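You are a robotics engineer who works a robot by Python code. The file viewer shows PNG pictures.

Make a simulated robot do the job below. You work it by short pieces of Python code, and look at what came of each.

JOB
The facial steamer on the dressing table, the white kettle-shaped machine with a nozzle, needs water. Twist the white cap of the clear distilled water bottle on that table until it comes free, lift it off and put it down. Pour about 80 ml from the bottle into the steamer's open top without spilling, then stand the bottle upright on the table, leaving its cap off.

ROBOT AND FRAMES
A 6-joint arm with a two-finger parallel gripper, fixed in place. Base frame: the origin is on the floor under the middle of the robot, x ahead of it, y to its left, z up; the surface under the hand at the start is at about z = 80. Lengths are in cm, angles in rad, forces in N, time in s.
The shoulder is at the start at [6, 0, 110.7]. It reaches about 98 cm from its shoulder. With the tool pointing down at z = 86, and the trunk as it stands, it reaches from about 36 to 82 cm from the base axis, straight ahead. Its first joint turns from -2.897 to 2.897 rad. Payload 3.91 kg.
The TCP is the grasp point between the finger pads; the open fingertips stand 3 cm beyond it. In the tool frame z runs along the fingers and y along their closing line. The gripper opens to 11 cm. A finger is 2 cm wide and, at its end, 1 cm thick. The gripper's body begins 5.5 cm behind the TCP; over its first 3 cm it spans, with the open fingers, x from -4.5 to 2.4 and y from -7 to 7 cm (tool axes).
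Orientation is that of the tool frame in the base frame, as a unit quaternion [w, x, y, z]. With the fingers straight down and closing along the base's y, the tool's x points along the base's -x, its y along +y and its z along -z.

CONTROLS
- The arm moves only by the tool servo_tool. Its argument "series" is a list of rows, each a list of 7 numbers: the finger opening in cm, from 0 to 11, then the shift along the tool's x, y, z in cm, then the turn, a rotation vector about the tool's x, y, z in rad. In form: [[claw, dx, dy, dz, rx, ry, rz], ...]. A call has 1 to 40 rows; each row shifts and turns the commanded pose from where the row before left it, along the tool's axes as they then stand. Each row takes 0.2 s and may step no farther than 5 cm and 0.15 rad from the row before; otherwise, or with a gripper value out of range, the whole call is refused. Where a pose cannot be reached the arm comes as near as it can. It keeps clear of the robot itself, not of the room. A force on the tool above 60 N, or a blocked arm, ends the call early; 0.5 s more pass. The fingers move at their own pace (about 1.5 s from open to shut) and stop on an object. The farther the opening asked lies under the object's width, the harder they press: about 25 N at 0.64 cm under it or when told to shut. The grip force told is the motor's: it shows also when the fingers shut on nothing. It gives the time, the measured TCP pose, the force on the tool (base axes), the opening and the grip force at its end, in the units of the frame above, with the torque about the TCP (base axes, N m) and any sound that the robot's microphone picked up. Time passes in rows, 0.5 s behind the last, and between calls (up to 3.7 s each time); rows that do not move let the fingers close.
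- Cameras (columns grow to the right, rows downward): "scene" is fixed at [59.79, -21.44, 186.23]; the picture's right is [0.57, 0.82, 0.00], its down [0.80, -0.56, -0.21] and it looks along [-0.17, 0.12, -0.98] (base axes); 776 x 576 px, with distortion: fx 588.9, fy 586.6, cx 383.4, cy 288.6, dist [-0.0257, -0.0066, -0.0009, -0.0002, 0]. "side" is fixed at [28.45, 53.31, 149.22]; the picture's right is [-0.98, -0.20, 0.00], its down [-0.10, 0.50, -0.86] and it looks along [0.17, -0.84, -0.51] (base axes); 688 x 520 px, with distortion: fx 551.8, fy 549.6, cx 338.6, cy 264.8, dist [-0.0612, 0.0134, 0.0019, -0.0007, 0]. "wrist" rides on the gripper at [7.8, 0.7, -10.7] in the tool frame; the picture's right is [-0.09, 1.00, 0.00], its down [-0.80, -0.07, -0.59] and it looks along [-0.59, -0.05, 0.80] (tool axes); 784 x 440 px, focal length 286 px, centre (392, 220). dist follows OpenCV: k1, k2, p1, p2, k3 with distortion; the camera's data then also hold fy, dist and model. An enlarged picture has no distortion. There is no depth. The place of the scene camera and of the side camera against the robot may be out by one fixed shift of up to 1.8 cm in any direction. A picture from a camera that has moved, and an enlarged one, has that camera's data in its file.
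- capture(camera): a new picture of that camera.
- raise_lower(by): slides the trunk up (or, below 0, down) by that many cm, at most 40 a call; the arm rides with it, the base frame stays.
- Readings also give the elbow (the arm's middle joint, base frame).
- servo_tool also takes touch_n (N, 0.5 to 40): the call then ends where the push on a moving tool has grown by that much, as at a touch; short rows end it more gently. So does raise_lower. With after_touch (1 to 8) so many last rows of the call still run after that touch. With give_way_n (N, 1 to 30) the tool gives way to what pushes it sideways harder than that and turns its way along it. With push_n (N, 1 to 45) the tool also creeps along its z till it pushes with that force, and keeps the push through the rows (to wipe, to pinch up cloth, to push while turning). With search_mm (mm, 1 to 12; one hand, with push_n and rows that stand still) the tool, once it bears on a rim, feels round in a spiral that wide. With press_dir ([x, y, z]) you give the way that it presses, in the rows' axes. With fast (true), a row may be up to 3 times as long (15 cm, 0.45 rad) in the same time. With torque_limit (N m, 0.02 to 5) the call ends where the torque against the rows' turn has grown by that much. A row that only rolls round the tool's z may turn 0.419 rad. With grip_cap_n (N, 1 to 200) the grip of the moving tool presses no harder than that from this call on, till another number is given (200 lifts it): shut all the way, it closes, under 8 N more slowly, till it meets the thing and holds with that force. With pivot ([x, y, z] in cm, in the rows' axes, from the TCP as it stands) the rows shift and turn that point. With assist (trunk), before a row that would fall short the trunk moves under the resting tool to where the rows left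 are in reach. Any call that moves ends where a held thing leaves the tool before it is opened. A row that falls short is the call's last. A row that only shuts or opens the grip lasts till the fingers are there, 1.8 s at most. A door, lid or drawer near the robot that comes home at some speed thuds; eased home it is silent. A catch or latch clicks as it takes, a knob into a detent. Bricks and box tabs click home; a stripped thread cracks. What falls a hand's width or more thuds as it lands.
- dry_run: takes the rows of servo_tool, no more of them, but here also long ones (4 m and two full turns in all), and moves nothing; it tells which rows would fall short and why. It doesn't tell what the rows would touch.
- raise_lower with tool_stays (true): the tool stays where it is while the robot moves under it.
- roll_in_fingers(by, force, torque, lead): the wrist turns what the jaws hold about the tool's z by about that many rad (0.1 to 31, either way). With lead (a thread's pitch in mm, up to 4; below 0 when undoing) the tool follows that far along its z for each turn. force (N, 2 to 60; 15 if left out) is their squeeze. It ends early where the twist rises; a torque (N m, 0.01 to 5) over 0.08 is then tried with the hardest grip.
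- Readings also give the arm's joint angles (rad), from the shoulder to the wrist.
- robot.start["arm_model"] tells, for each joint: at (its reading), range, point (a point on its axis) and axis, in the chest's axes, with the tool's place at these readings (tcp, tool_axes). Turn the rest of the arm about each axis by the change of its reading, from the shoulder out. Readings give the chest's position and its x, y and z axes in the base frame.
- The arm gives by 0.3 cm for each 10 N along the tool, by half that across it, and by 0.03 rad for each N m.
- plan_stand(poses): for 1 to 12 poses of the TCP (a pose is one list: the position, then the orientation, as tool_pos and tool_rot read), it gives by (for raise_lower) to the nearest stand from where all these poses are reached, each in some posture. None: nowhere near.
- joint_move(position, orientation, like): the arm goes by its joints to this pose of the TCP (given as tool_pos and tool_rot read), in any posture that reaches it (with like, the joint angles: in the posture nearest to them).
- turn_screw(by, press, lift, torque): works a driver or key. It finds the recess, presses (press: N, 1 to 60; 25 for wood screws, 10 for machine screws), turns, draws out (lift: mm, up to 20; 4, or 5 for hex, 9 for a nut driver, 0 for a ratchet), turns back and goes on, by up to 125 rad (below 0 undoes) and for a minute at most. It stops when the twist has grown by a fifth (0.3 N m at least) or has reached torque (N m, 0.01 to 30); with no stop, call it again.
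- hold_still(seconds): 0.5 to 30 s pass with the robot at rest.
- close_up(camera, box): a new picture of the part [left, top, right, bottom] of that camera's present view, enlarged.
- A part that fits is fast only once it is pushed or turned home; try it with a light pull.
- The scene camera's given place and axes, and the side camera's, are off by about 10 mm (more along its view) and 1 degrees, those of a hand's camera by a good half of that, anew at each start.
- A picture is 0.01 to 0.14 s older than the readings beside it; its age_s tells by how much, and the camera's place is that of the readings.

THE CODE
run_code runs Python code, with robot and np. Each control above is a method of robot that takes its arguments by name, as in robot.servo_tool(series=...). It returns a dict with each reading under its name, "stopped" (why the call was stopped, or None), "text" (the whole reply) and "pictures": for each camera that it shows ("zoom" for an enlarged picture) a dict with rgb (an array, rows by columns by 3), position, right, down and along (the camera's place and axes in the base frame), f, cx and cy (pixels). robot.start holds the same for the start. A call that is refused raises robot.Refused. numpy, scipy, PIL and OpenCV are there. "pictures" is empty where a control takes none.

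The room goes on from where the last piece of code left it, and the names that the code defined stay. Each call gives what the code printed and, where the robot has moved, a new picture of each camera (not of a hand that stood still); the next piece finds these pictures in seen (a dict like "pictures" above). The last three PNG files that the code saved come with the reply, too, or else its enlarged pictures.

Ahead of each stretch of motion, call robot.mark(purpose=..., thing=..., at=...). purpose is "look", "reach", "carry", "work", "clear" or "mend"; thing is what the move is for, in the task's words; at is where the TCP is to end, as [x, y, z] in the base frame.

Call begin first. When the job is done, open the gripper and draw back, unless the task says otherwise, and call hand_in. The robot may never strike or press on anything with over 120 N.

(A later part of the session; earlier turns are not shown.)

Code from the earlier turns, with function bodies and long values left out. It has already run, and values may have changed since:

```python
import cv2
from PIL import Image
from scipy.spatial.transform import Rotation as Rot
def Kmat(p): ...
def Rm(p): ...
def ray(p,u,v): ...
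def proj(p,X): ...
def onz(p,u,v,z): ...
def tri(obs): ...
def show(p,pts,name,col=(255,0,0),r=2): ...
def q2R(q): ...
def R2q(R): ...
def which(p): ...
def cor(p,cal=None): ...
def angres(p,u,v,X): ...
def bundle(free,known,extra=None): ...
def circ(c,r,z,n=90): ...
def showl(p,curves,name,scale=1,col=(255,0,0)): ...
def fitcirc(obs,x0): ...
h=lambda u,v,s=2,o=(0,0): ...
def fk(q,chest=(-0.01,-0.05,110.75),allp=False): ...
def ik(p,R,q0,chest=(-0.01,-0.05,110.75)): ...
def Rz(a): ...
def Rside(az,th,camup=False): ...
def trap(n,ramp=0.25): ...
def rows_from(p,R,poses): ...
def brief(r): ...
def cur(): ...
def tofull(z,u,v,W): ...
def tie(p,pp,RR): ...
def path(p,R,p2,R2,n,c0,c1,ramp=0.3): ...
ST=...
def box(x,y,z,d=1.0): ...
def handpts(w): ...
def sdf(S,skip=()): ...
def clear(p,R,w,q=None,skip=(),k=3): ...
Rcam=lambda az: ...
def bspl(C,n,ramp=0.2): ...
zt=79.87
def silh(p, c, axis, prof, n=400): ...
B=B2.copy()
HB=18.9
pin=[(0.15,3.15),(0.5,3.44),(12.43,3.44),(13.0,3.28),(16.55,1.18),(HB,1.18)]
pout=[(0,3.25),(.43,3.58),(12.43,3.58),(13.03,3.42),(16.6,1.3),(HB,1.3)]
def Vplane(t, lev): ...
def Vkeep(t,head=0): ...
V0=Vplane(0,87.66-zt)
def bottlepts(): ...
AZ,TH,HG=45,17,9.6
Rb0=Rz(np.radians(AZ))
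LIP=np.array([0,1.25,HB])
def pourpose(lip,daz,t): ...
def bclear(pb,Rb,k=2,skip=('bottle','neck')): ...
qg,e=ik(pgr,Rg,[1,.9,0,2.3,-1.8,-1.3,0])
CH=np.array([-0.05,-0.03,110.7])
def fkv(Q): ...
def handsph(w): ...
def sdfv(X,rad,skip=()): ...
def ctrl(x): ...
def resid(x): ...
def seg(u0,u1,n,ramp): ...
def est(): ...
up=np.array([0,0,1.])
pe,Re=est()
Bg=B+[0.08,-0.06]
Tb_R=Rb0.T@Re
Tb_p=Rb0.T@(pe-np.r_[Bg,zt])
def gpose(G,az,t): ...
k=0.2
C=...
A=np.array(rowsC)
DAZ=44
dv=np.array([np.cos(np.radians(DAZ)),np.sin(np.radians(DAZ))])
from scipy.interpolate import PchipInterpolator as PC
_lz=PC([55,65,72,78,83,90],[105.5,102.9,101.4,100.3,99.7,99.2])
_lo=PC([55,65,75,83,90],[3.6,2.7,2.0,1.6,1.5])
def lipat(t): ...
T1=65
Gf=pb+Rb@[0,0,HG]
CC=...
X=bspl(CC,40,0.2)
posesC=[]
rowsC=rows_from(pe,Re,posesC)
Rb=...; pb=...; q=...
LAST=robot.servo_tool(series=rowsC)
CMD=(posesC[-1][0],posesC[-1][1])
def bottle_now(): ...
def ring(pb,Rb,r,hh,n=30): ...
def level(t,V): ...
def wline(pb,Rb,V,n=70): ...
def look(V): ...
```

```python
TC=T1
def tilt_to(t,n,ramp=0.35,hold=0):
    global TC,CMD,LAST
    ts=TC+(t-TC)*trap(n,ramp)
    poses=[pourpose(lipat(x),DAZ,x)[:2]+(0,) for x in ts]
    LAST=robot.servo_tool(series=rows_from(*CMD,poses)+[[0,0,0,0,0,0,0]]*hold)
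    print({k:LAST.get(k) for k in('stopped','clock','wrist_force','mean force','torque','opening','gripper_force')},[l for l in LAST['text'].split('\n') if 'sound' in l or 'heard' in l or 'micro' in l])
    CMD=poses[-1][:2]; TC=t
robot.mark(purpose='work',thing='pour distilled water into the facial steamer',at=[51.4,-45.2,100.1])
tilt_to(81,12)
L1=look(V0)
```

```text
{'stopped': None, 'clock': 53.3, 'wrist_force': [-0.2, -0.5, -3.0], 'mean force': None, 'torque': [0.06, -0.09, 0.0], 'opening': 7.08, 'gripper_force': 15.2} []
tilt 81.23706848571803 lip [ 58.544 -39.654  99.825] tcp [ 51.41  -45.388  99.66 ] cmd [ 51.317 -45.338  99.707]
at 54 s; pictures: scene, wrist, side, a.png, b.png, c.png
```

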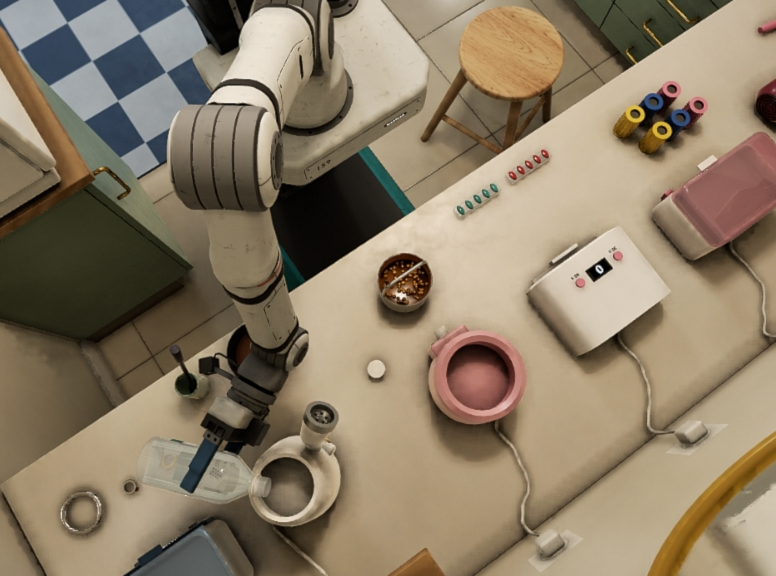

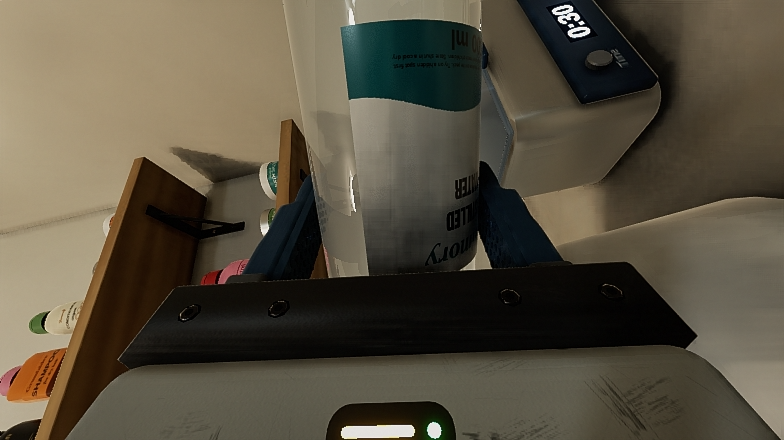

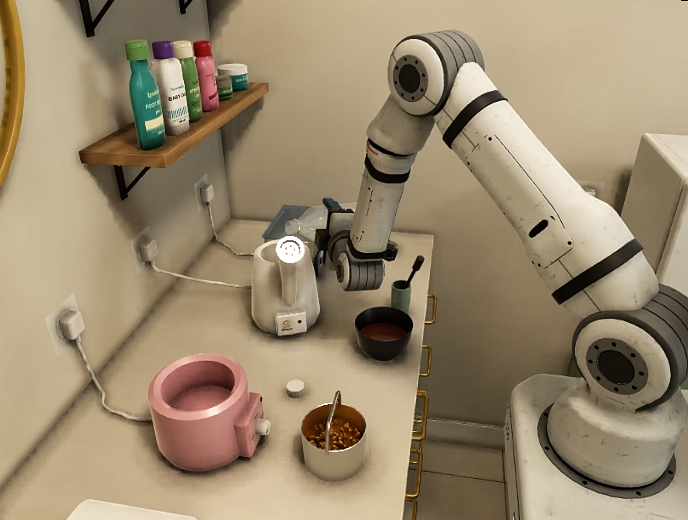

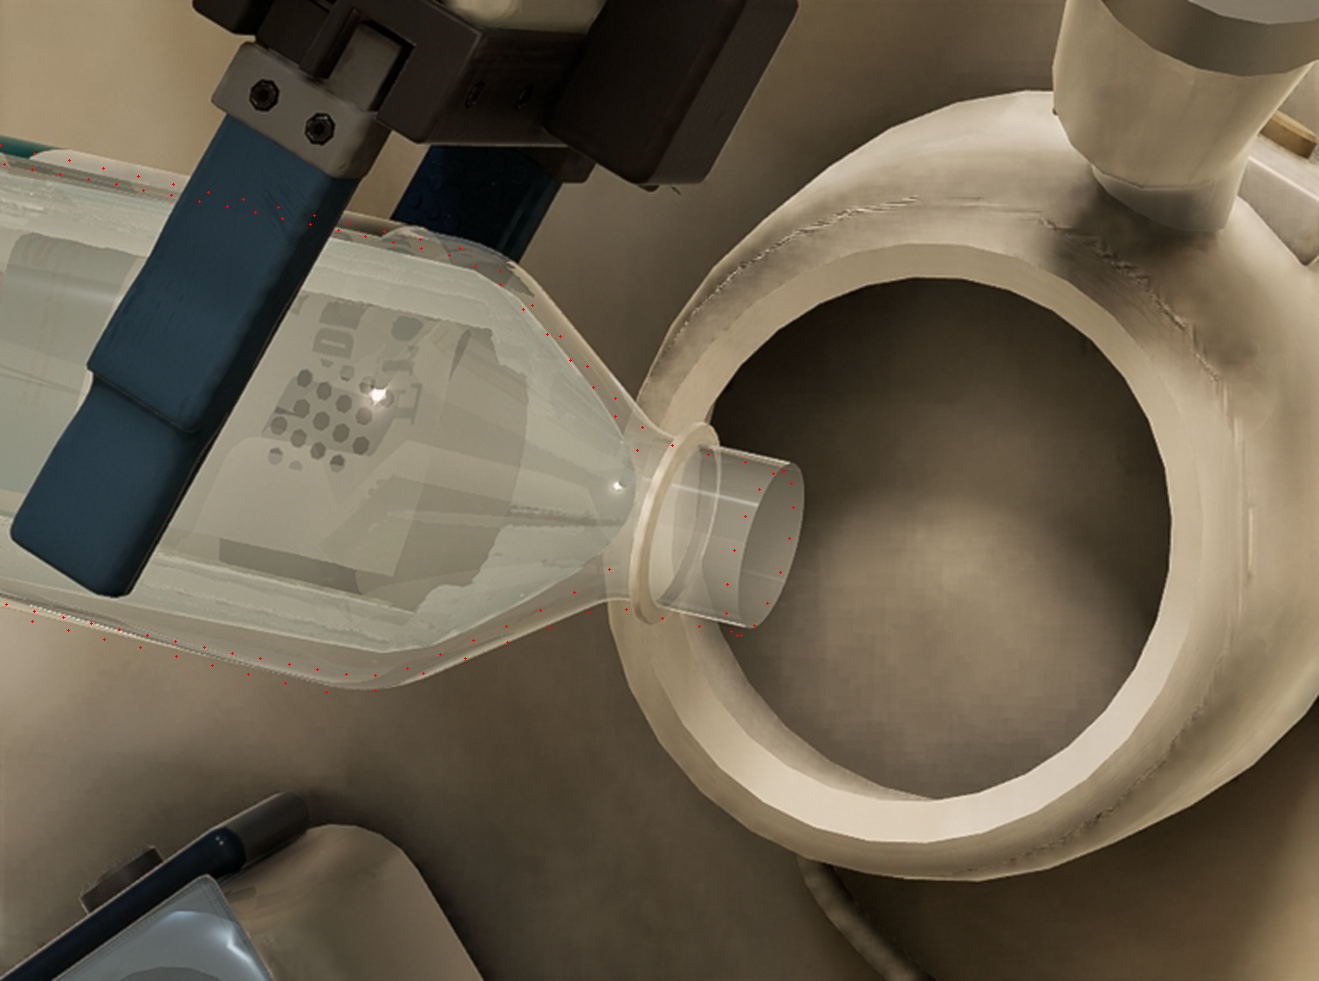

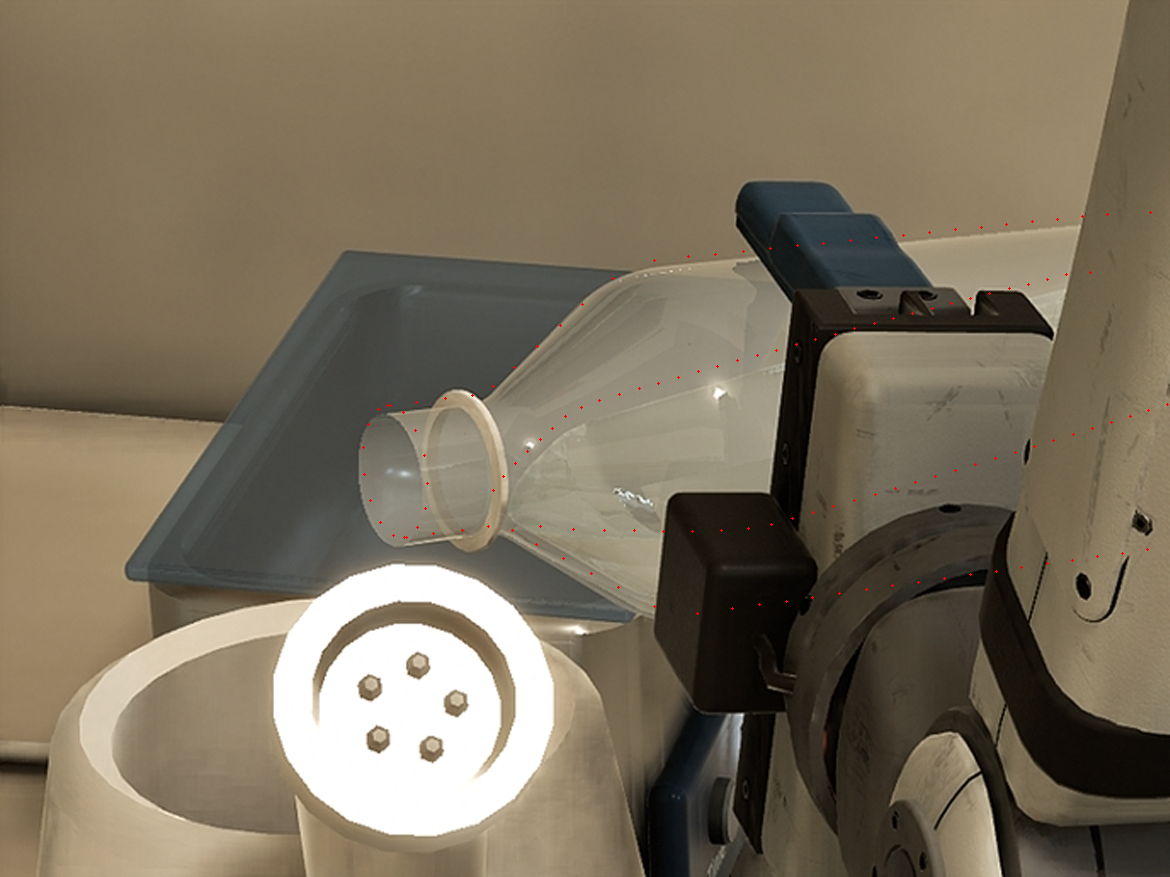

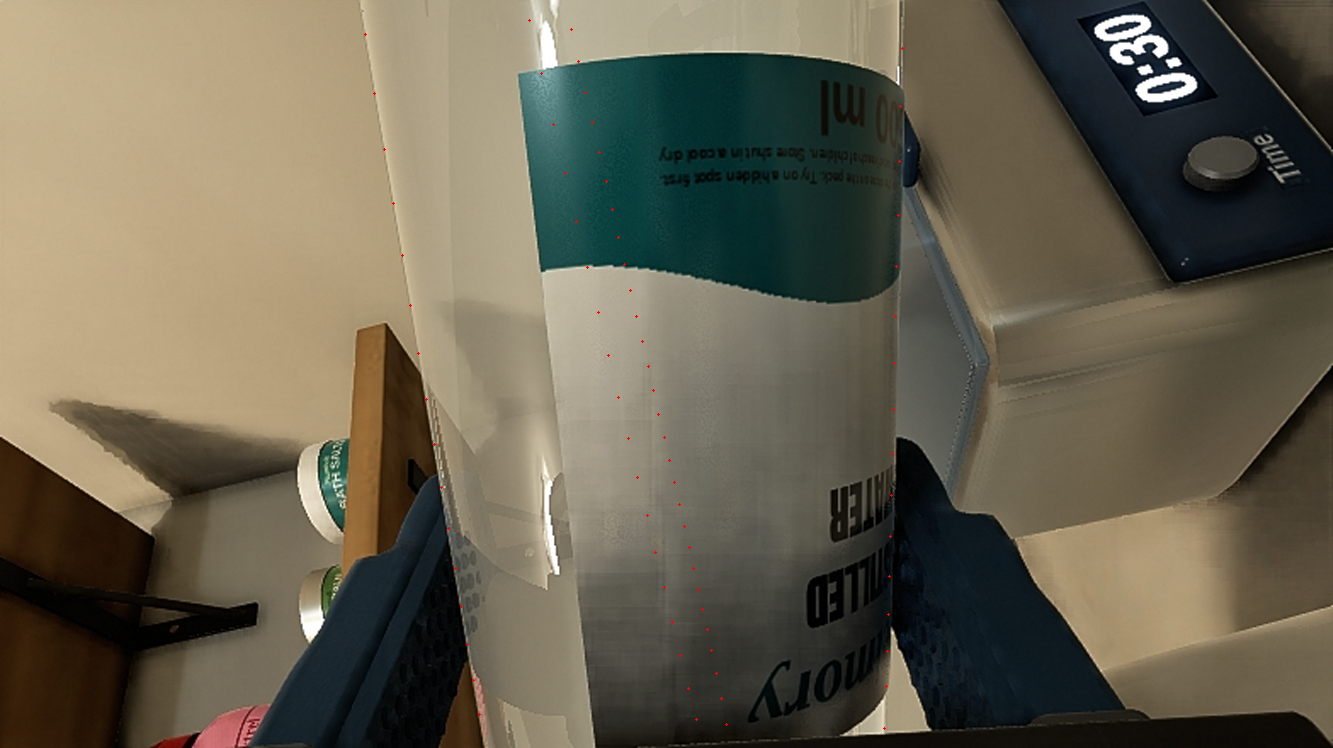

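```python
def gauge(Vs=(0,20,40,60,80,100)):
    pb,Rb=bottle_now(); pe,Re=est()
    zw=tie(dict(robot.close_up(camera='wrist',box=[325,0,455,72])['pictures']['zoom']),pe,Re)
    g=zw['rgb'][:200].astype(float); lo,hi=np.percentile(g[:90],[1,97]); g=np.clip((g-lo)/(hi-lo)*255,0,255).astype(np.uint8)
    im=cv2.resize(np.vstack([zw['rgb'][:200],g]),None,fx=2,fy=2,interpolation=cv2.INTER_CUBIC)
    a=Rb[:,2]; t=np.arccos(a[2]); e1=(up-a[2]*a)/np.sin(t); e2=np.cross(a,e1); e2*=np.sign(e2@(cor(zw)['position']-pb))
    for dV in Vs:
        hh=np.array([3.15,3.5]); s=(level(t,V0-dV)-hh*np.cos(t))/np.sin(t)
        uv=proj(cor(zw),pb+hh[:,None]*a+s[:,None]*e1+np.sqrt(3.44**2-s**2)[:,None]*e2)*2+.5
        hh=np.array([2.3,2.45]); s=(level(t,V0-dV)-hh*np.cos(t))/np.sin(t)
        uv2=proj(cor(zw),pb+hh[:,None]*a+s[:,None]*e1+np.sqrt(3.44**2-s**2)[:,None]*e2)*2+.5
        for off in(0,400):
            for w in(uv,uv2): cv2.line(im,(int(w[0,0]),int(w[0,1])+off),(int(w[1,0]),int(w[1,1])+off),(255,0,0),1)
            cv2.putText(im,str(dV),(int(uv[1,0])-12,int(uv[1,1])+off+22),0,.7,(255,255,0),2)
    Image.fromarray(im).save('a.png')
    zc=robot.close_up(camera='scene',box=[125,415,325,535])['pictures']['zoom']
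    Image.fromarray(cv2.resize(zc['rgb'],None,fx=1.8,fy=1.8,interpolation=cv2.INTER_CUBIC)).save('b.png')
    zs=robot.close_up(camera='side',box=[245,195,345,275])['pictures']['zoom']
    Image.fromarray(cv2.resize(zs['rgb'],None,fx=1.6,fy=1.6,interpolation=cv2.INTER_CUBIC)).save('c.png')
    print('tilt',np.degrees(t),'model poured',V0-Vkeep(t),'lip',pb+Rb@LIP)
    return zw,zc,zs,pb,Rb
G0=gauge()
```

```text
tilt 81.23706848571803 model poured -39.48177371272266 lip [ 58.544 -39.654  99.825]
at 54 s; pictures: a.png, b.png, c.png
```

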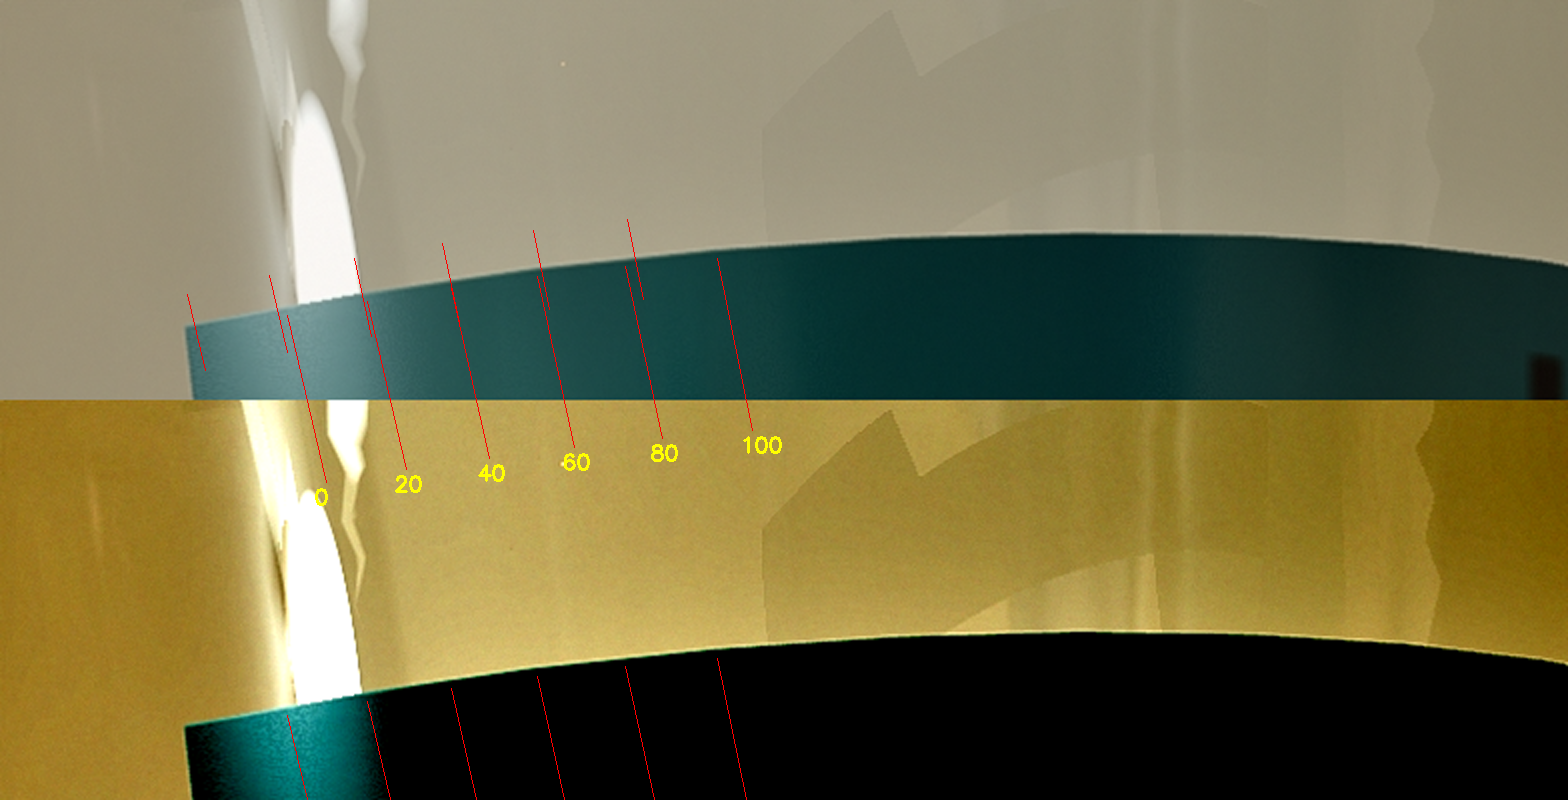

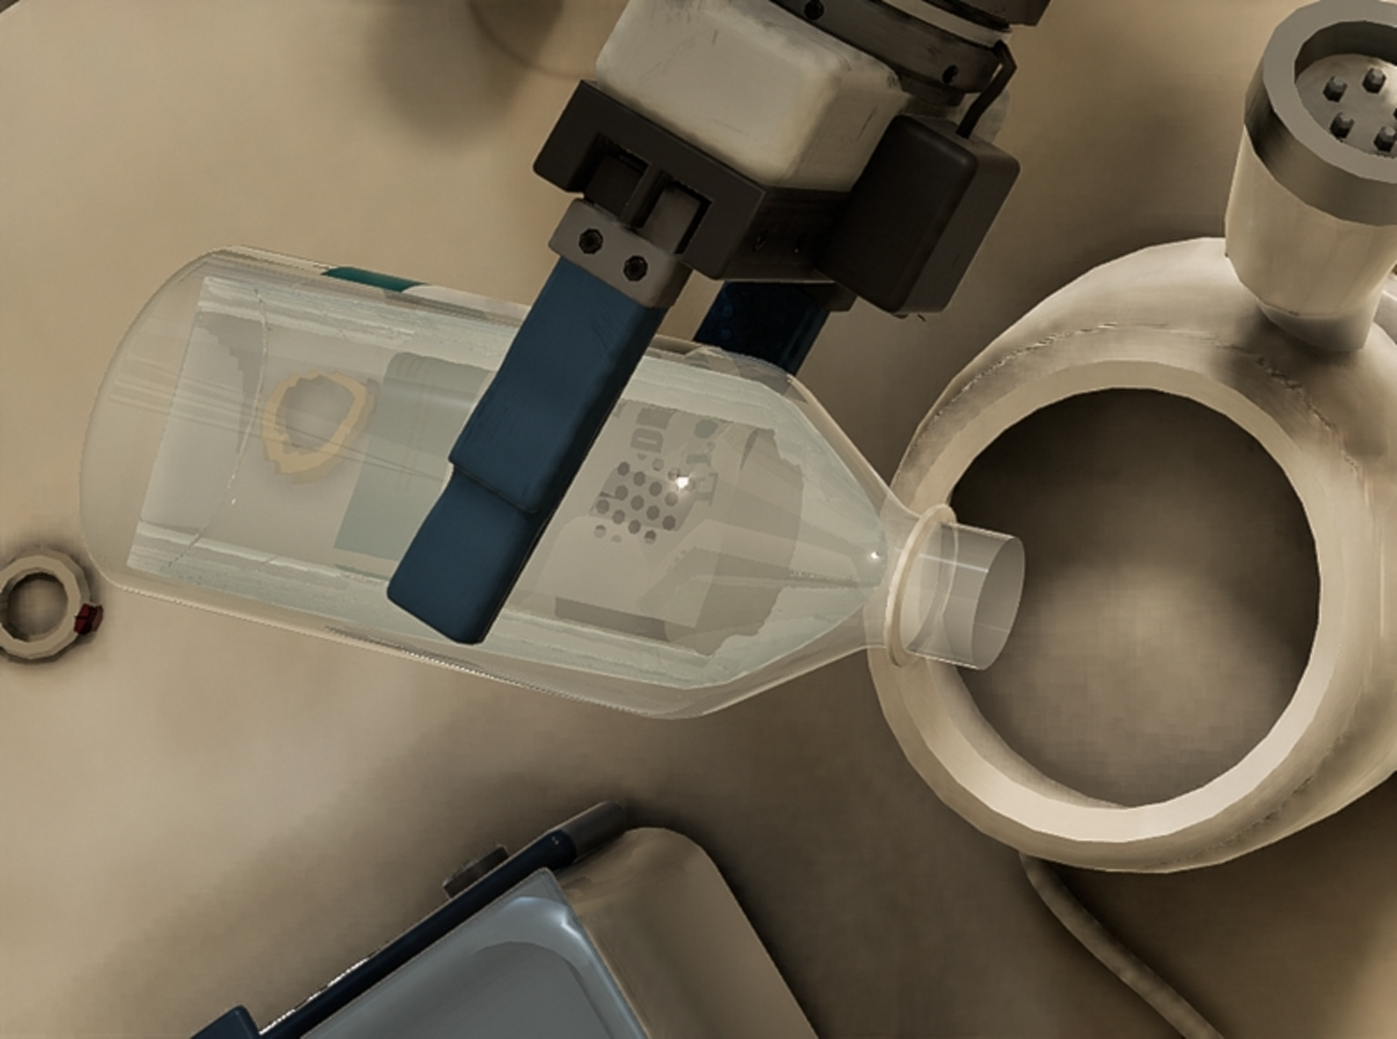

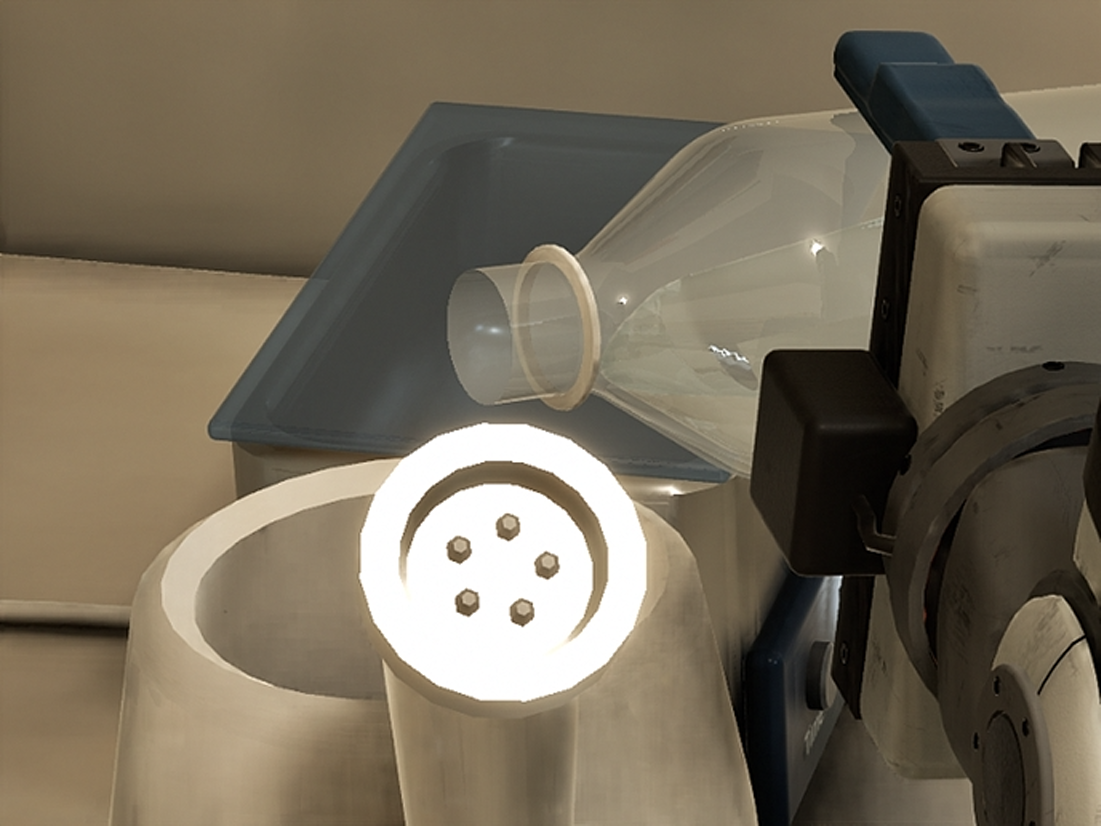

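```python
def gauge(Vs=(0,20,40,60,80,100)):
    pb,Rb=bottle_now(); pe,Re=est()
    zw=tie(dict(robot.close_up(camera='wrist',box=[335,0,465,72])['pictures']['zoom']),pe,Re)
    zc=robot.close_up(camera='scene',box=[125,415,325,535])['pictures']['zoom']
    zs=robot.close_up(camera='side',box=[245,195,345,275])['pictures']['zoom']
    g=zw['rgb'][:200].astype(float); lo,hi=np.percentile(g[:90],[1,97],axis=(0,1)); g=np.clip((g-lo)/(hi-lo)*200+20,0,255).astype(np.uint8)
    ims=[cv2.resize(x,None,fx=2,fy=2,interpolation=cv2.INTER_CUBIC) for x in(np.ascontiguousarray(zw['rgb'][:200]),g)]
    imc=cv2.resize(zc['rgb'],None,fx=1.8,fy=1.8,interpolation=cv2.INTER_CUBIC)
    a=Rb[:,2]; t=np.arccos(a[2]); e1=(up-a[2]*a)/np.sin(t); e2=np.cross(a,e1); e2*=np.sign(e2@(cor(zw)['position']-pb))
    for dV in Vs:
        for hh in(np.array([2.5,2.56]),np.array([3.12,3.35])):
            s=(level(t,V0-dV)-hh*np.cos(t))/np.sin(t)
            w=proj(cor(zw),pb+hh[:,None]*a+s[:,None]*e1+np.sqrt(3.44**2-s**2)[:,None]*e2)*2+.5
            for im in ims: cv2.line(im,(int(w[0,0]),int(w[0,1])),(int(w[1,0]),int(w[1,1])),(255,0,0),1)
        for im in ims: cv2.putText(im,str(dV),(int(w[1,0])-12,int(w[1,1])+22),0,.7,(255,255,0),2)
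    Image.fromarray(np.vstack(ims)).save('a.png'); Image.fromarray(imc).save('b.png')
    Image.fromarray(cv2.resize(zs['rgb'],None,fx=1.6,fy=1.6,interpolation=cv2.INTER_CUBIC)).save('c.png')
    print('tilt',np.degrees(t),'model poured',V0-Vkeep(t),'lip',pb+Rb@LIP)
    return zw,zc,zs,pb,Rb
tilt_to(85.5,10,hold=5)
G1=gauge()
```

```text
{'stopped': None, 'clock': 56.9, 'wrist_force': [0.5, 0.6, -3.3], 'mean force': [-0.08, -0.06, -3.21], 'torque': [0.08, -0.01, 0.0], 'opening': 7.08, 'gripper_force': 15.1} []
tilt 85.50029425355336 model poured 46.37157439038191 lip [ 58.557 -39.613  99.492]
at 59 s; pictures: scene, wrist, side, a.png, b.png, c.png
```

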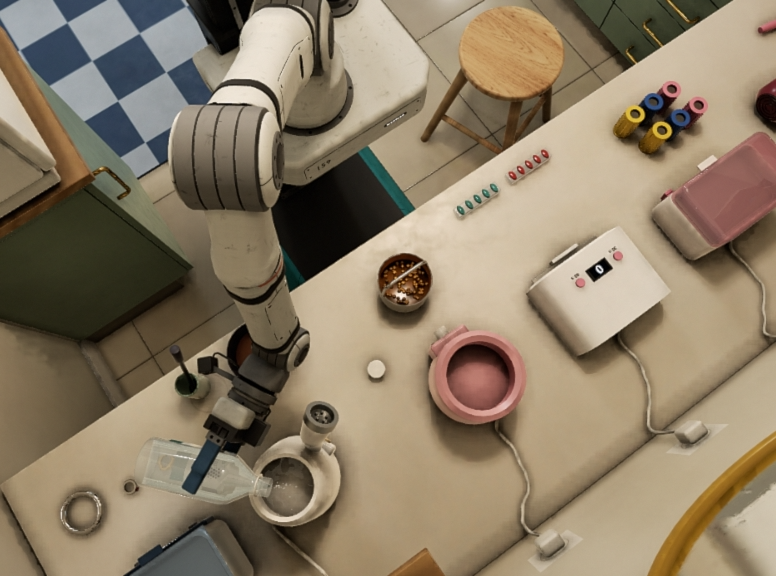

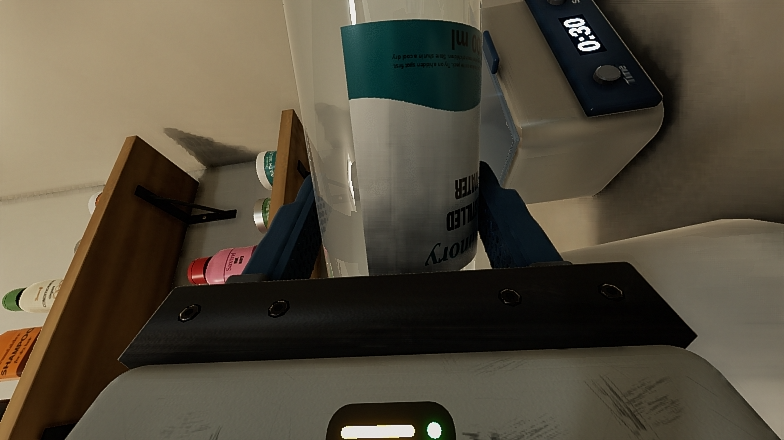

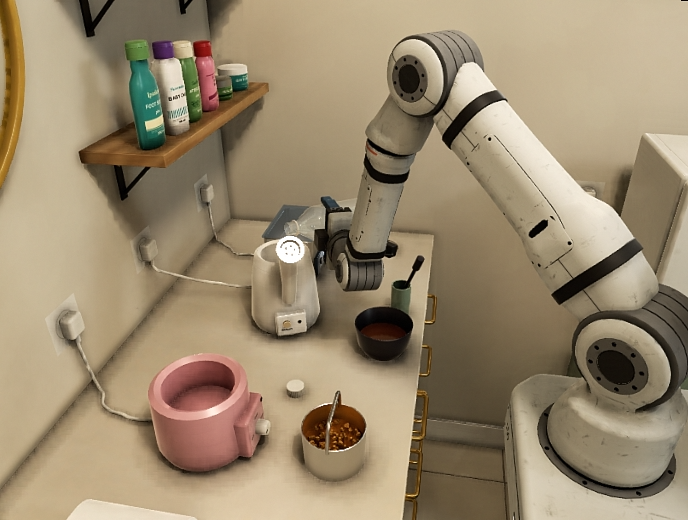

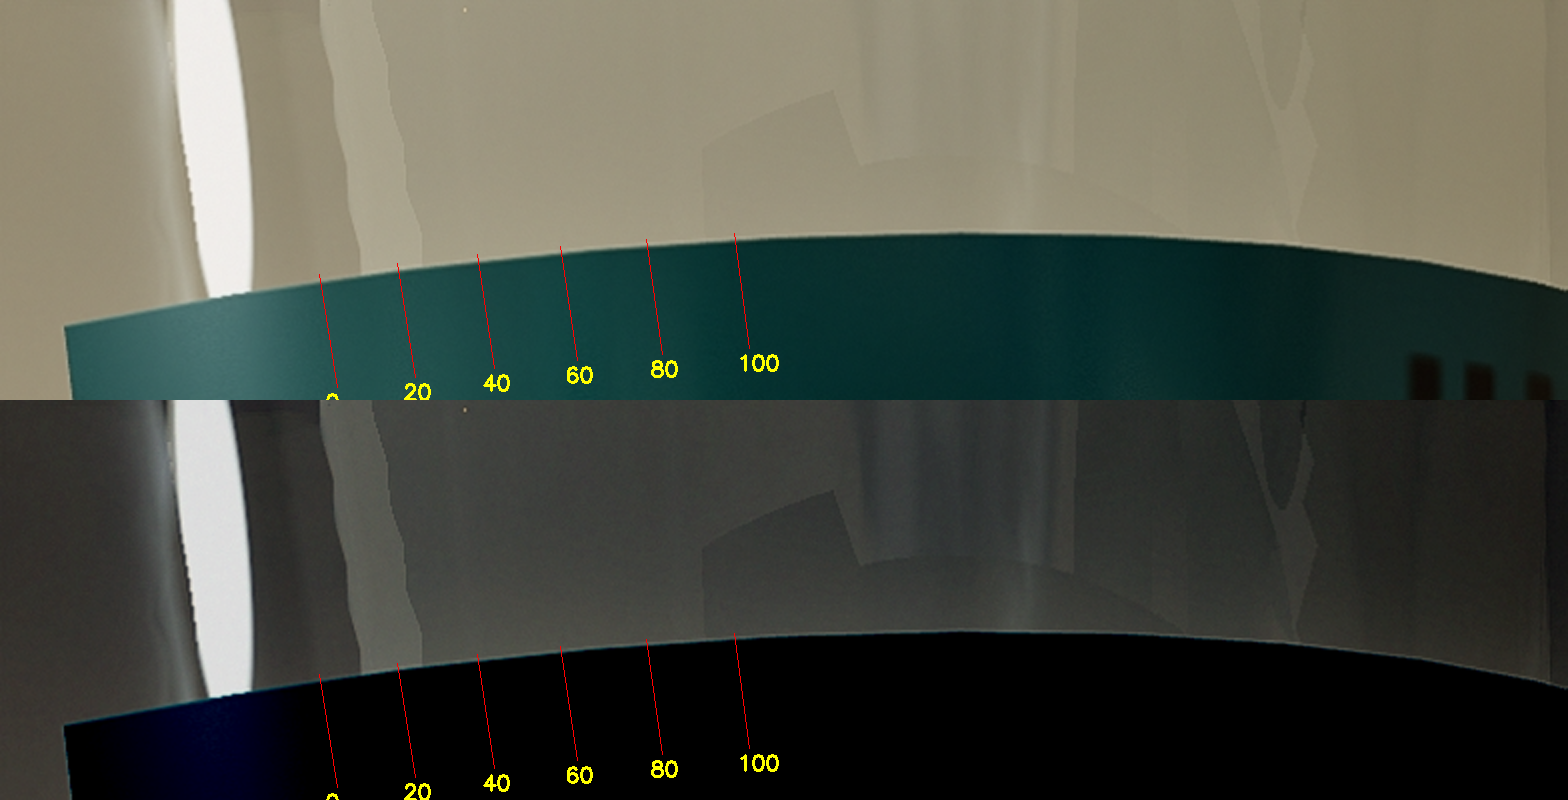

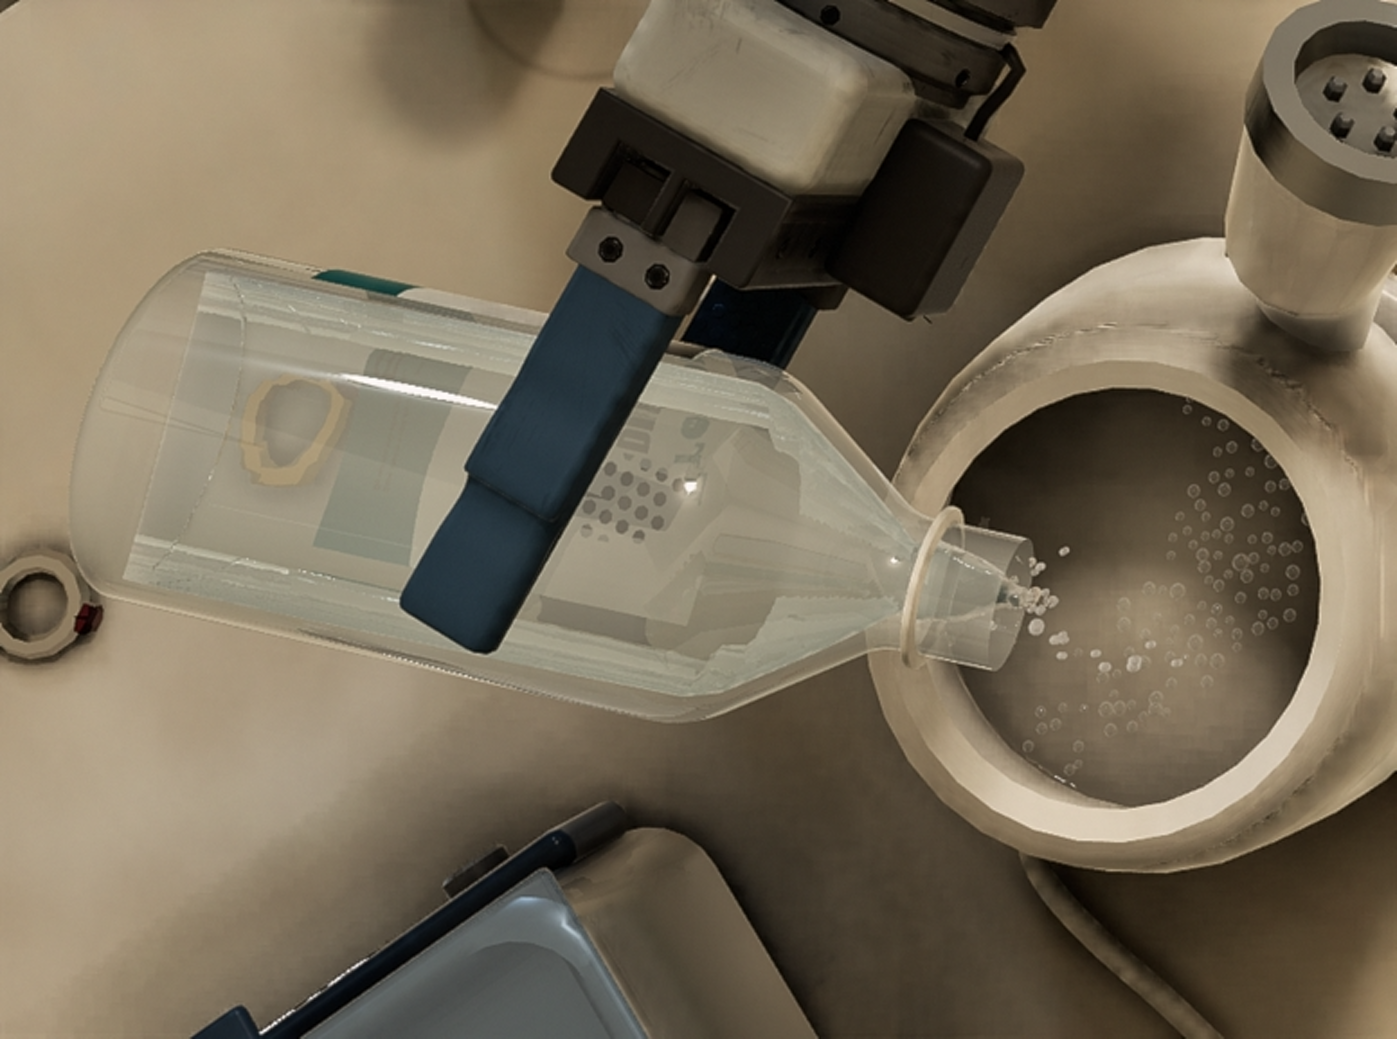

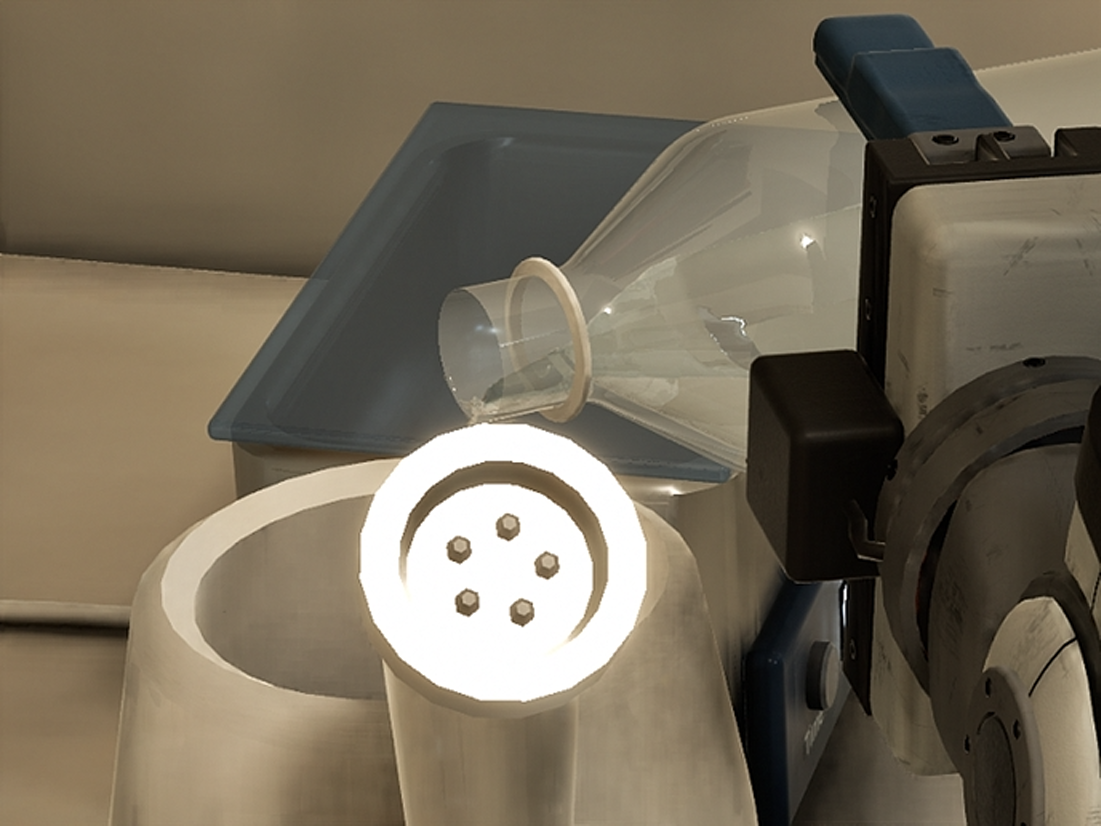

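```python
G2=gauge()
print(robot.capture(camera='wrist')['text'])
```

```text
tilt 85.50029425355336 model poured 46.37157439038191 lip [ 58.557 -39.613  99.492]
taken
at 63 s; pictures: a.png, b.png, c.png
```

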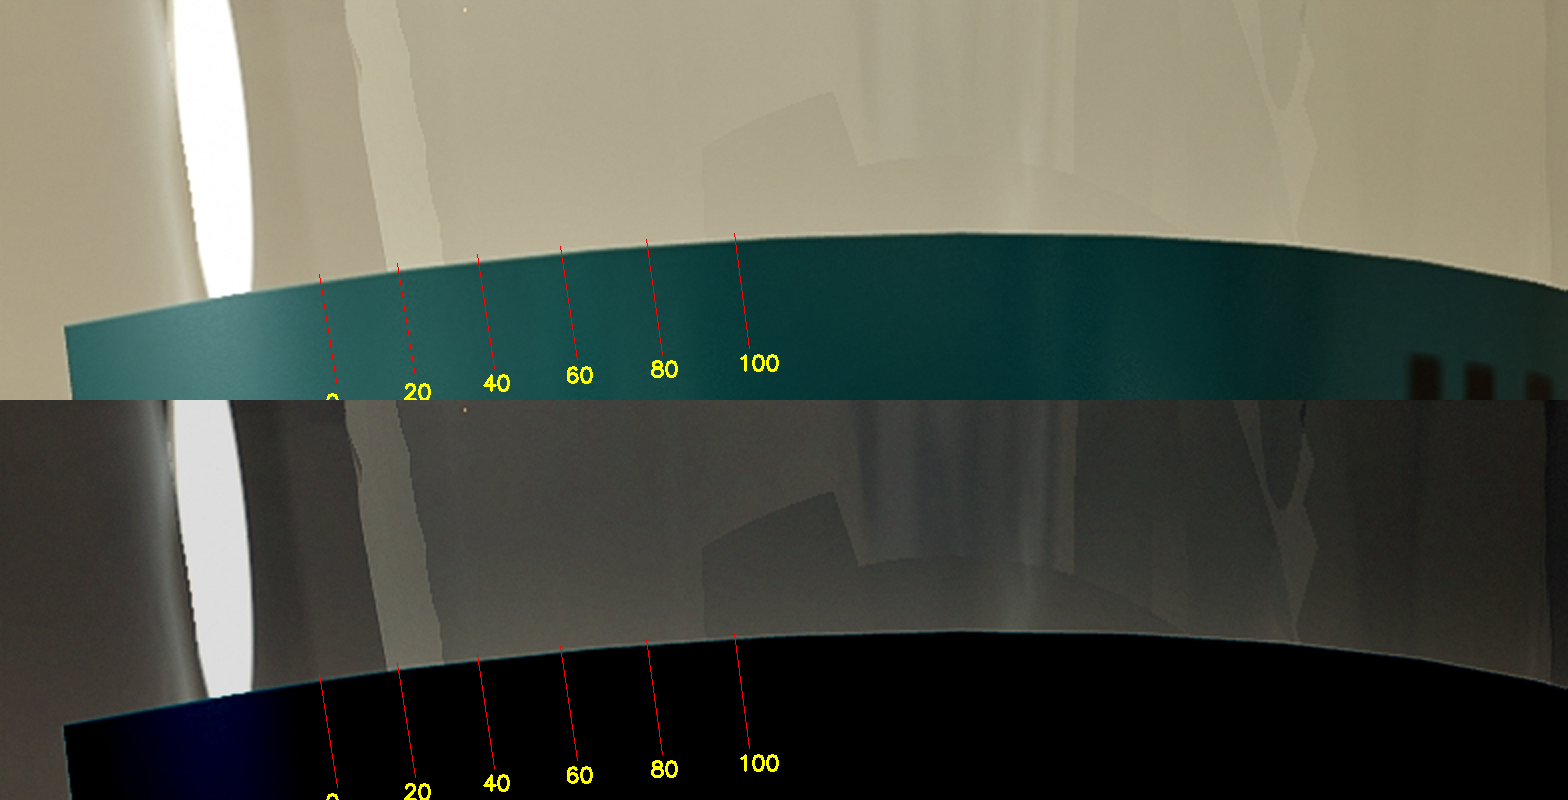

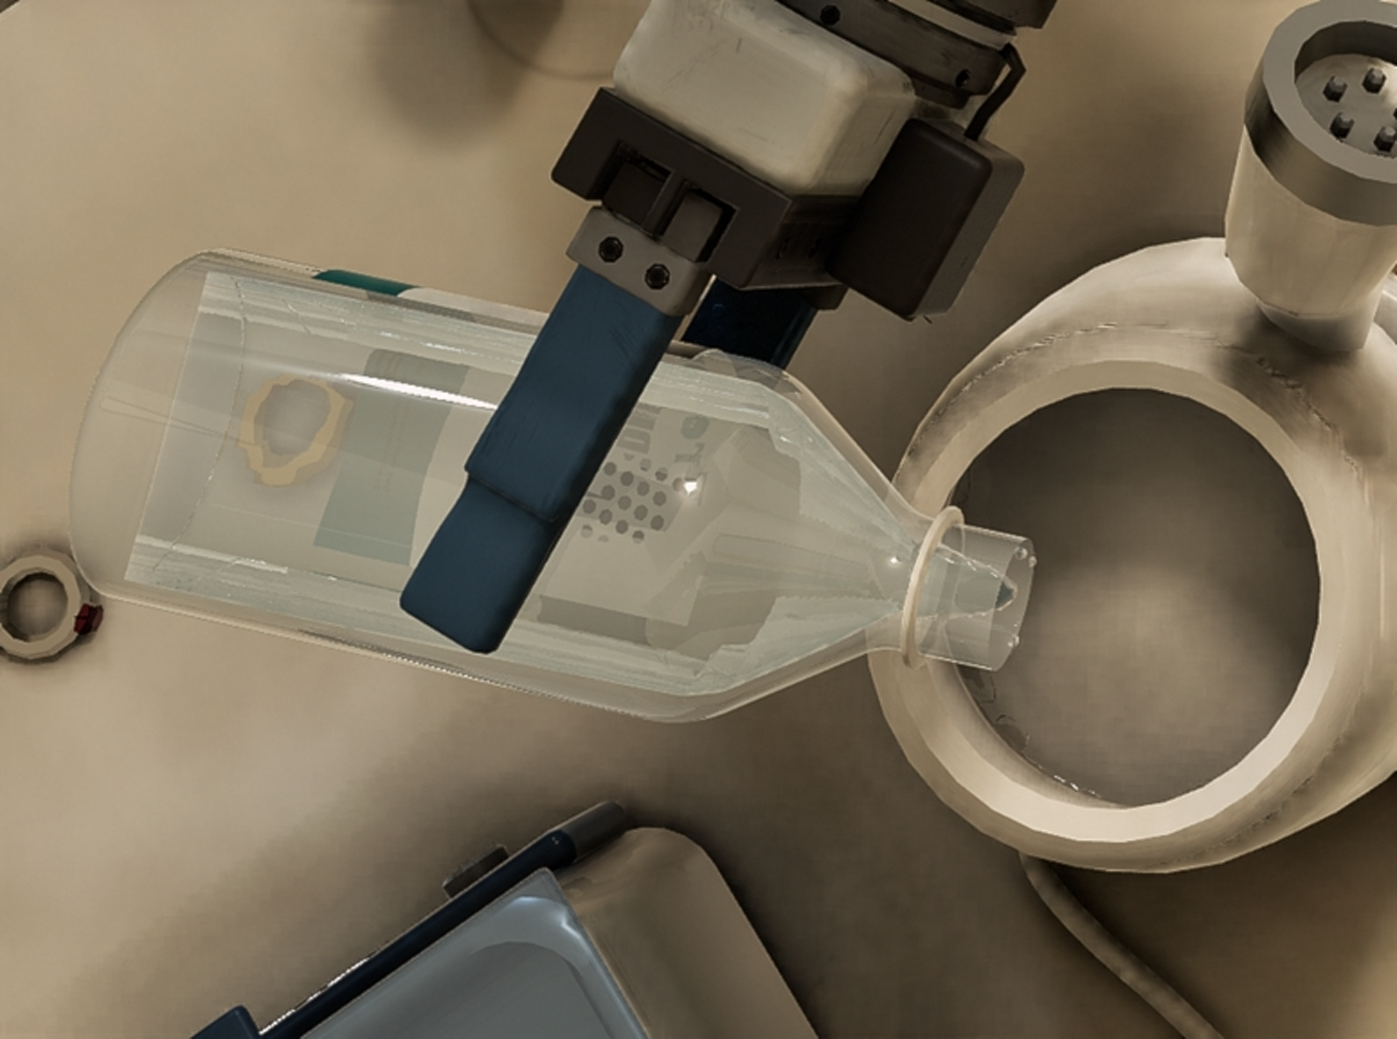

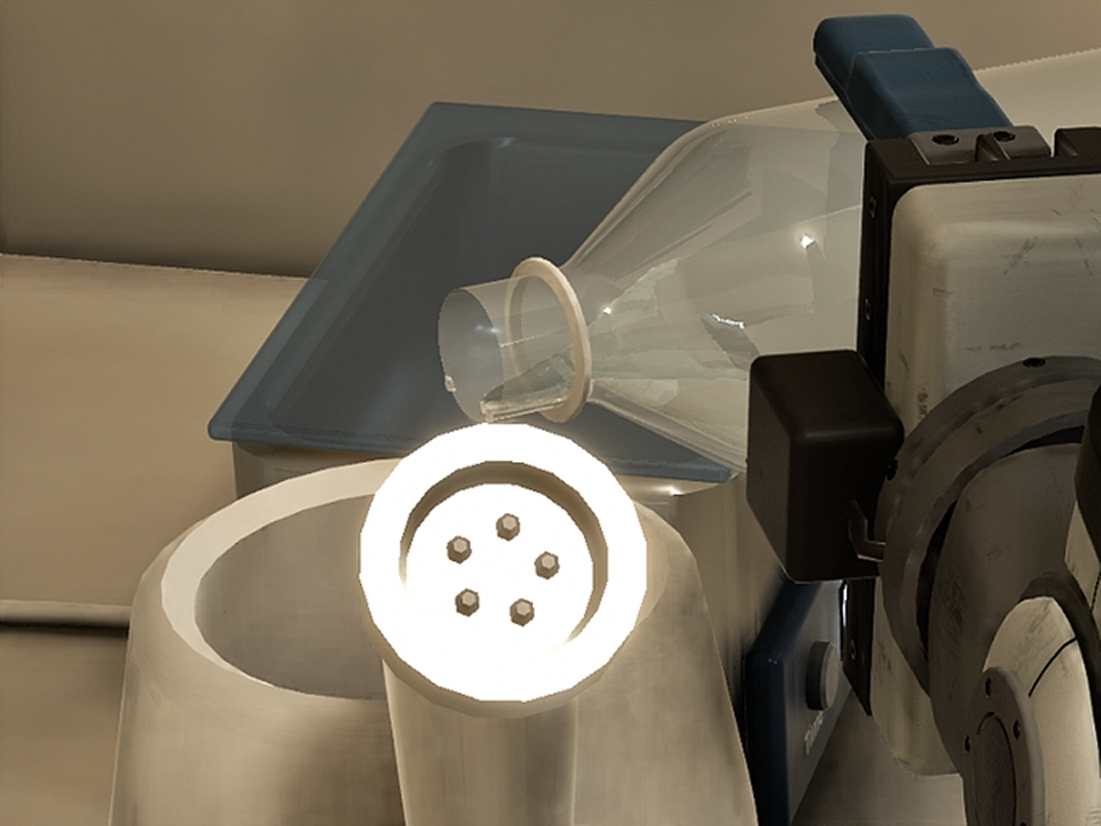

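```python
tilt_to(88.4,8,hold=15)
G3=gauge()
```

```text
{'stopped': None, 'clock': 67.6, 'wrist_force': [0.2, -0.1, -2.7], 'mean force': [-0.09, 0.27, -2.69], 'torque': [0.06, -0.04, 0.03], 'opening': 7.08, 'gripper_force': 15.1} []
tilt 88.59133424516388 model poured 107.96049904516121 lip [ 58.68  -39.525  99.256]
at 69 s; pictures: scene, wrist, side, a.png, b.png, c.png
```

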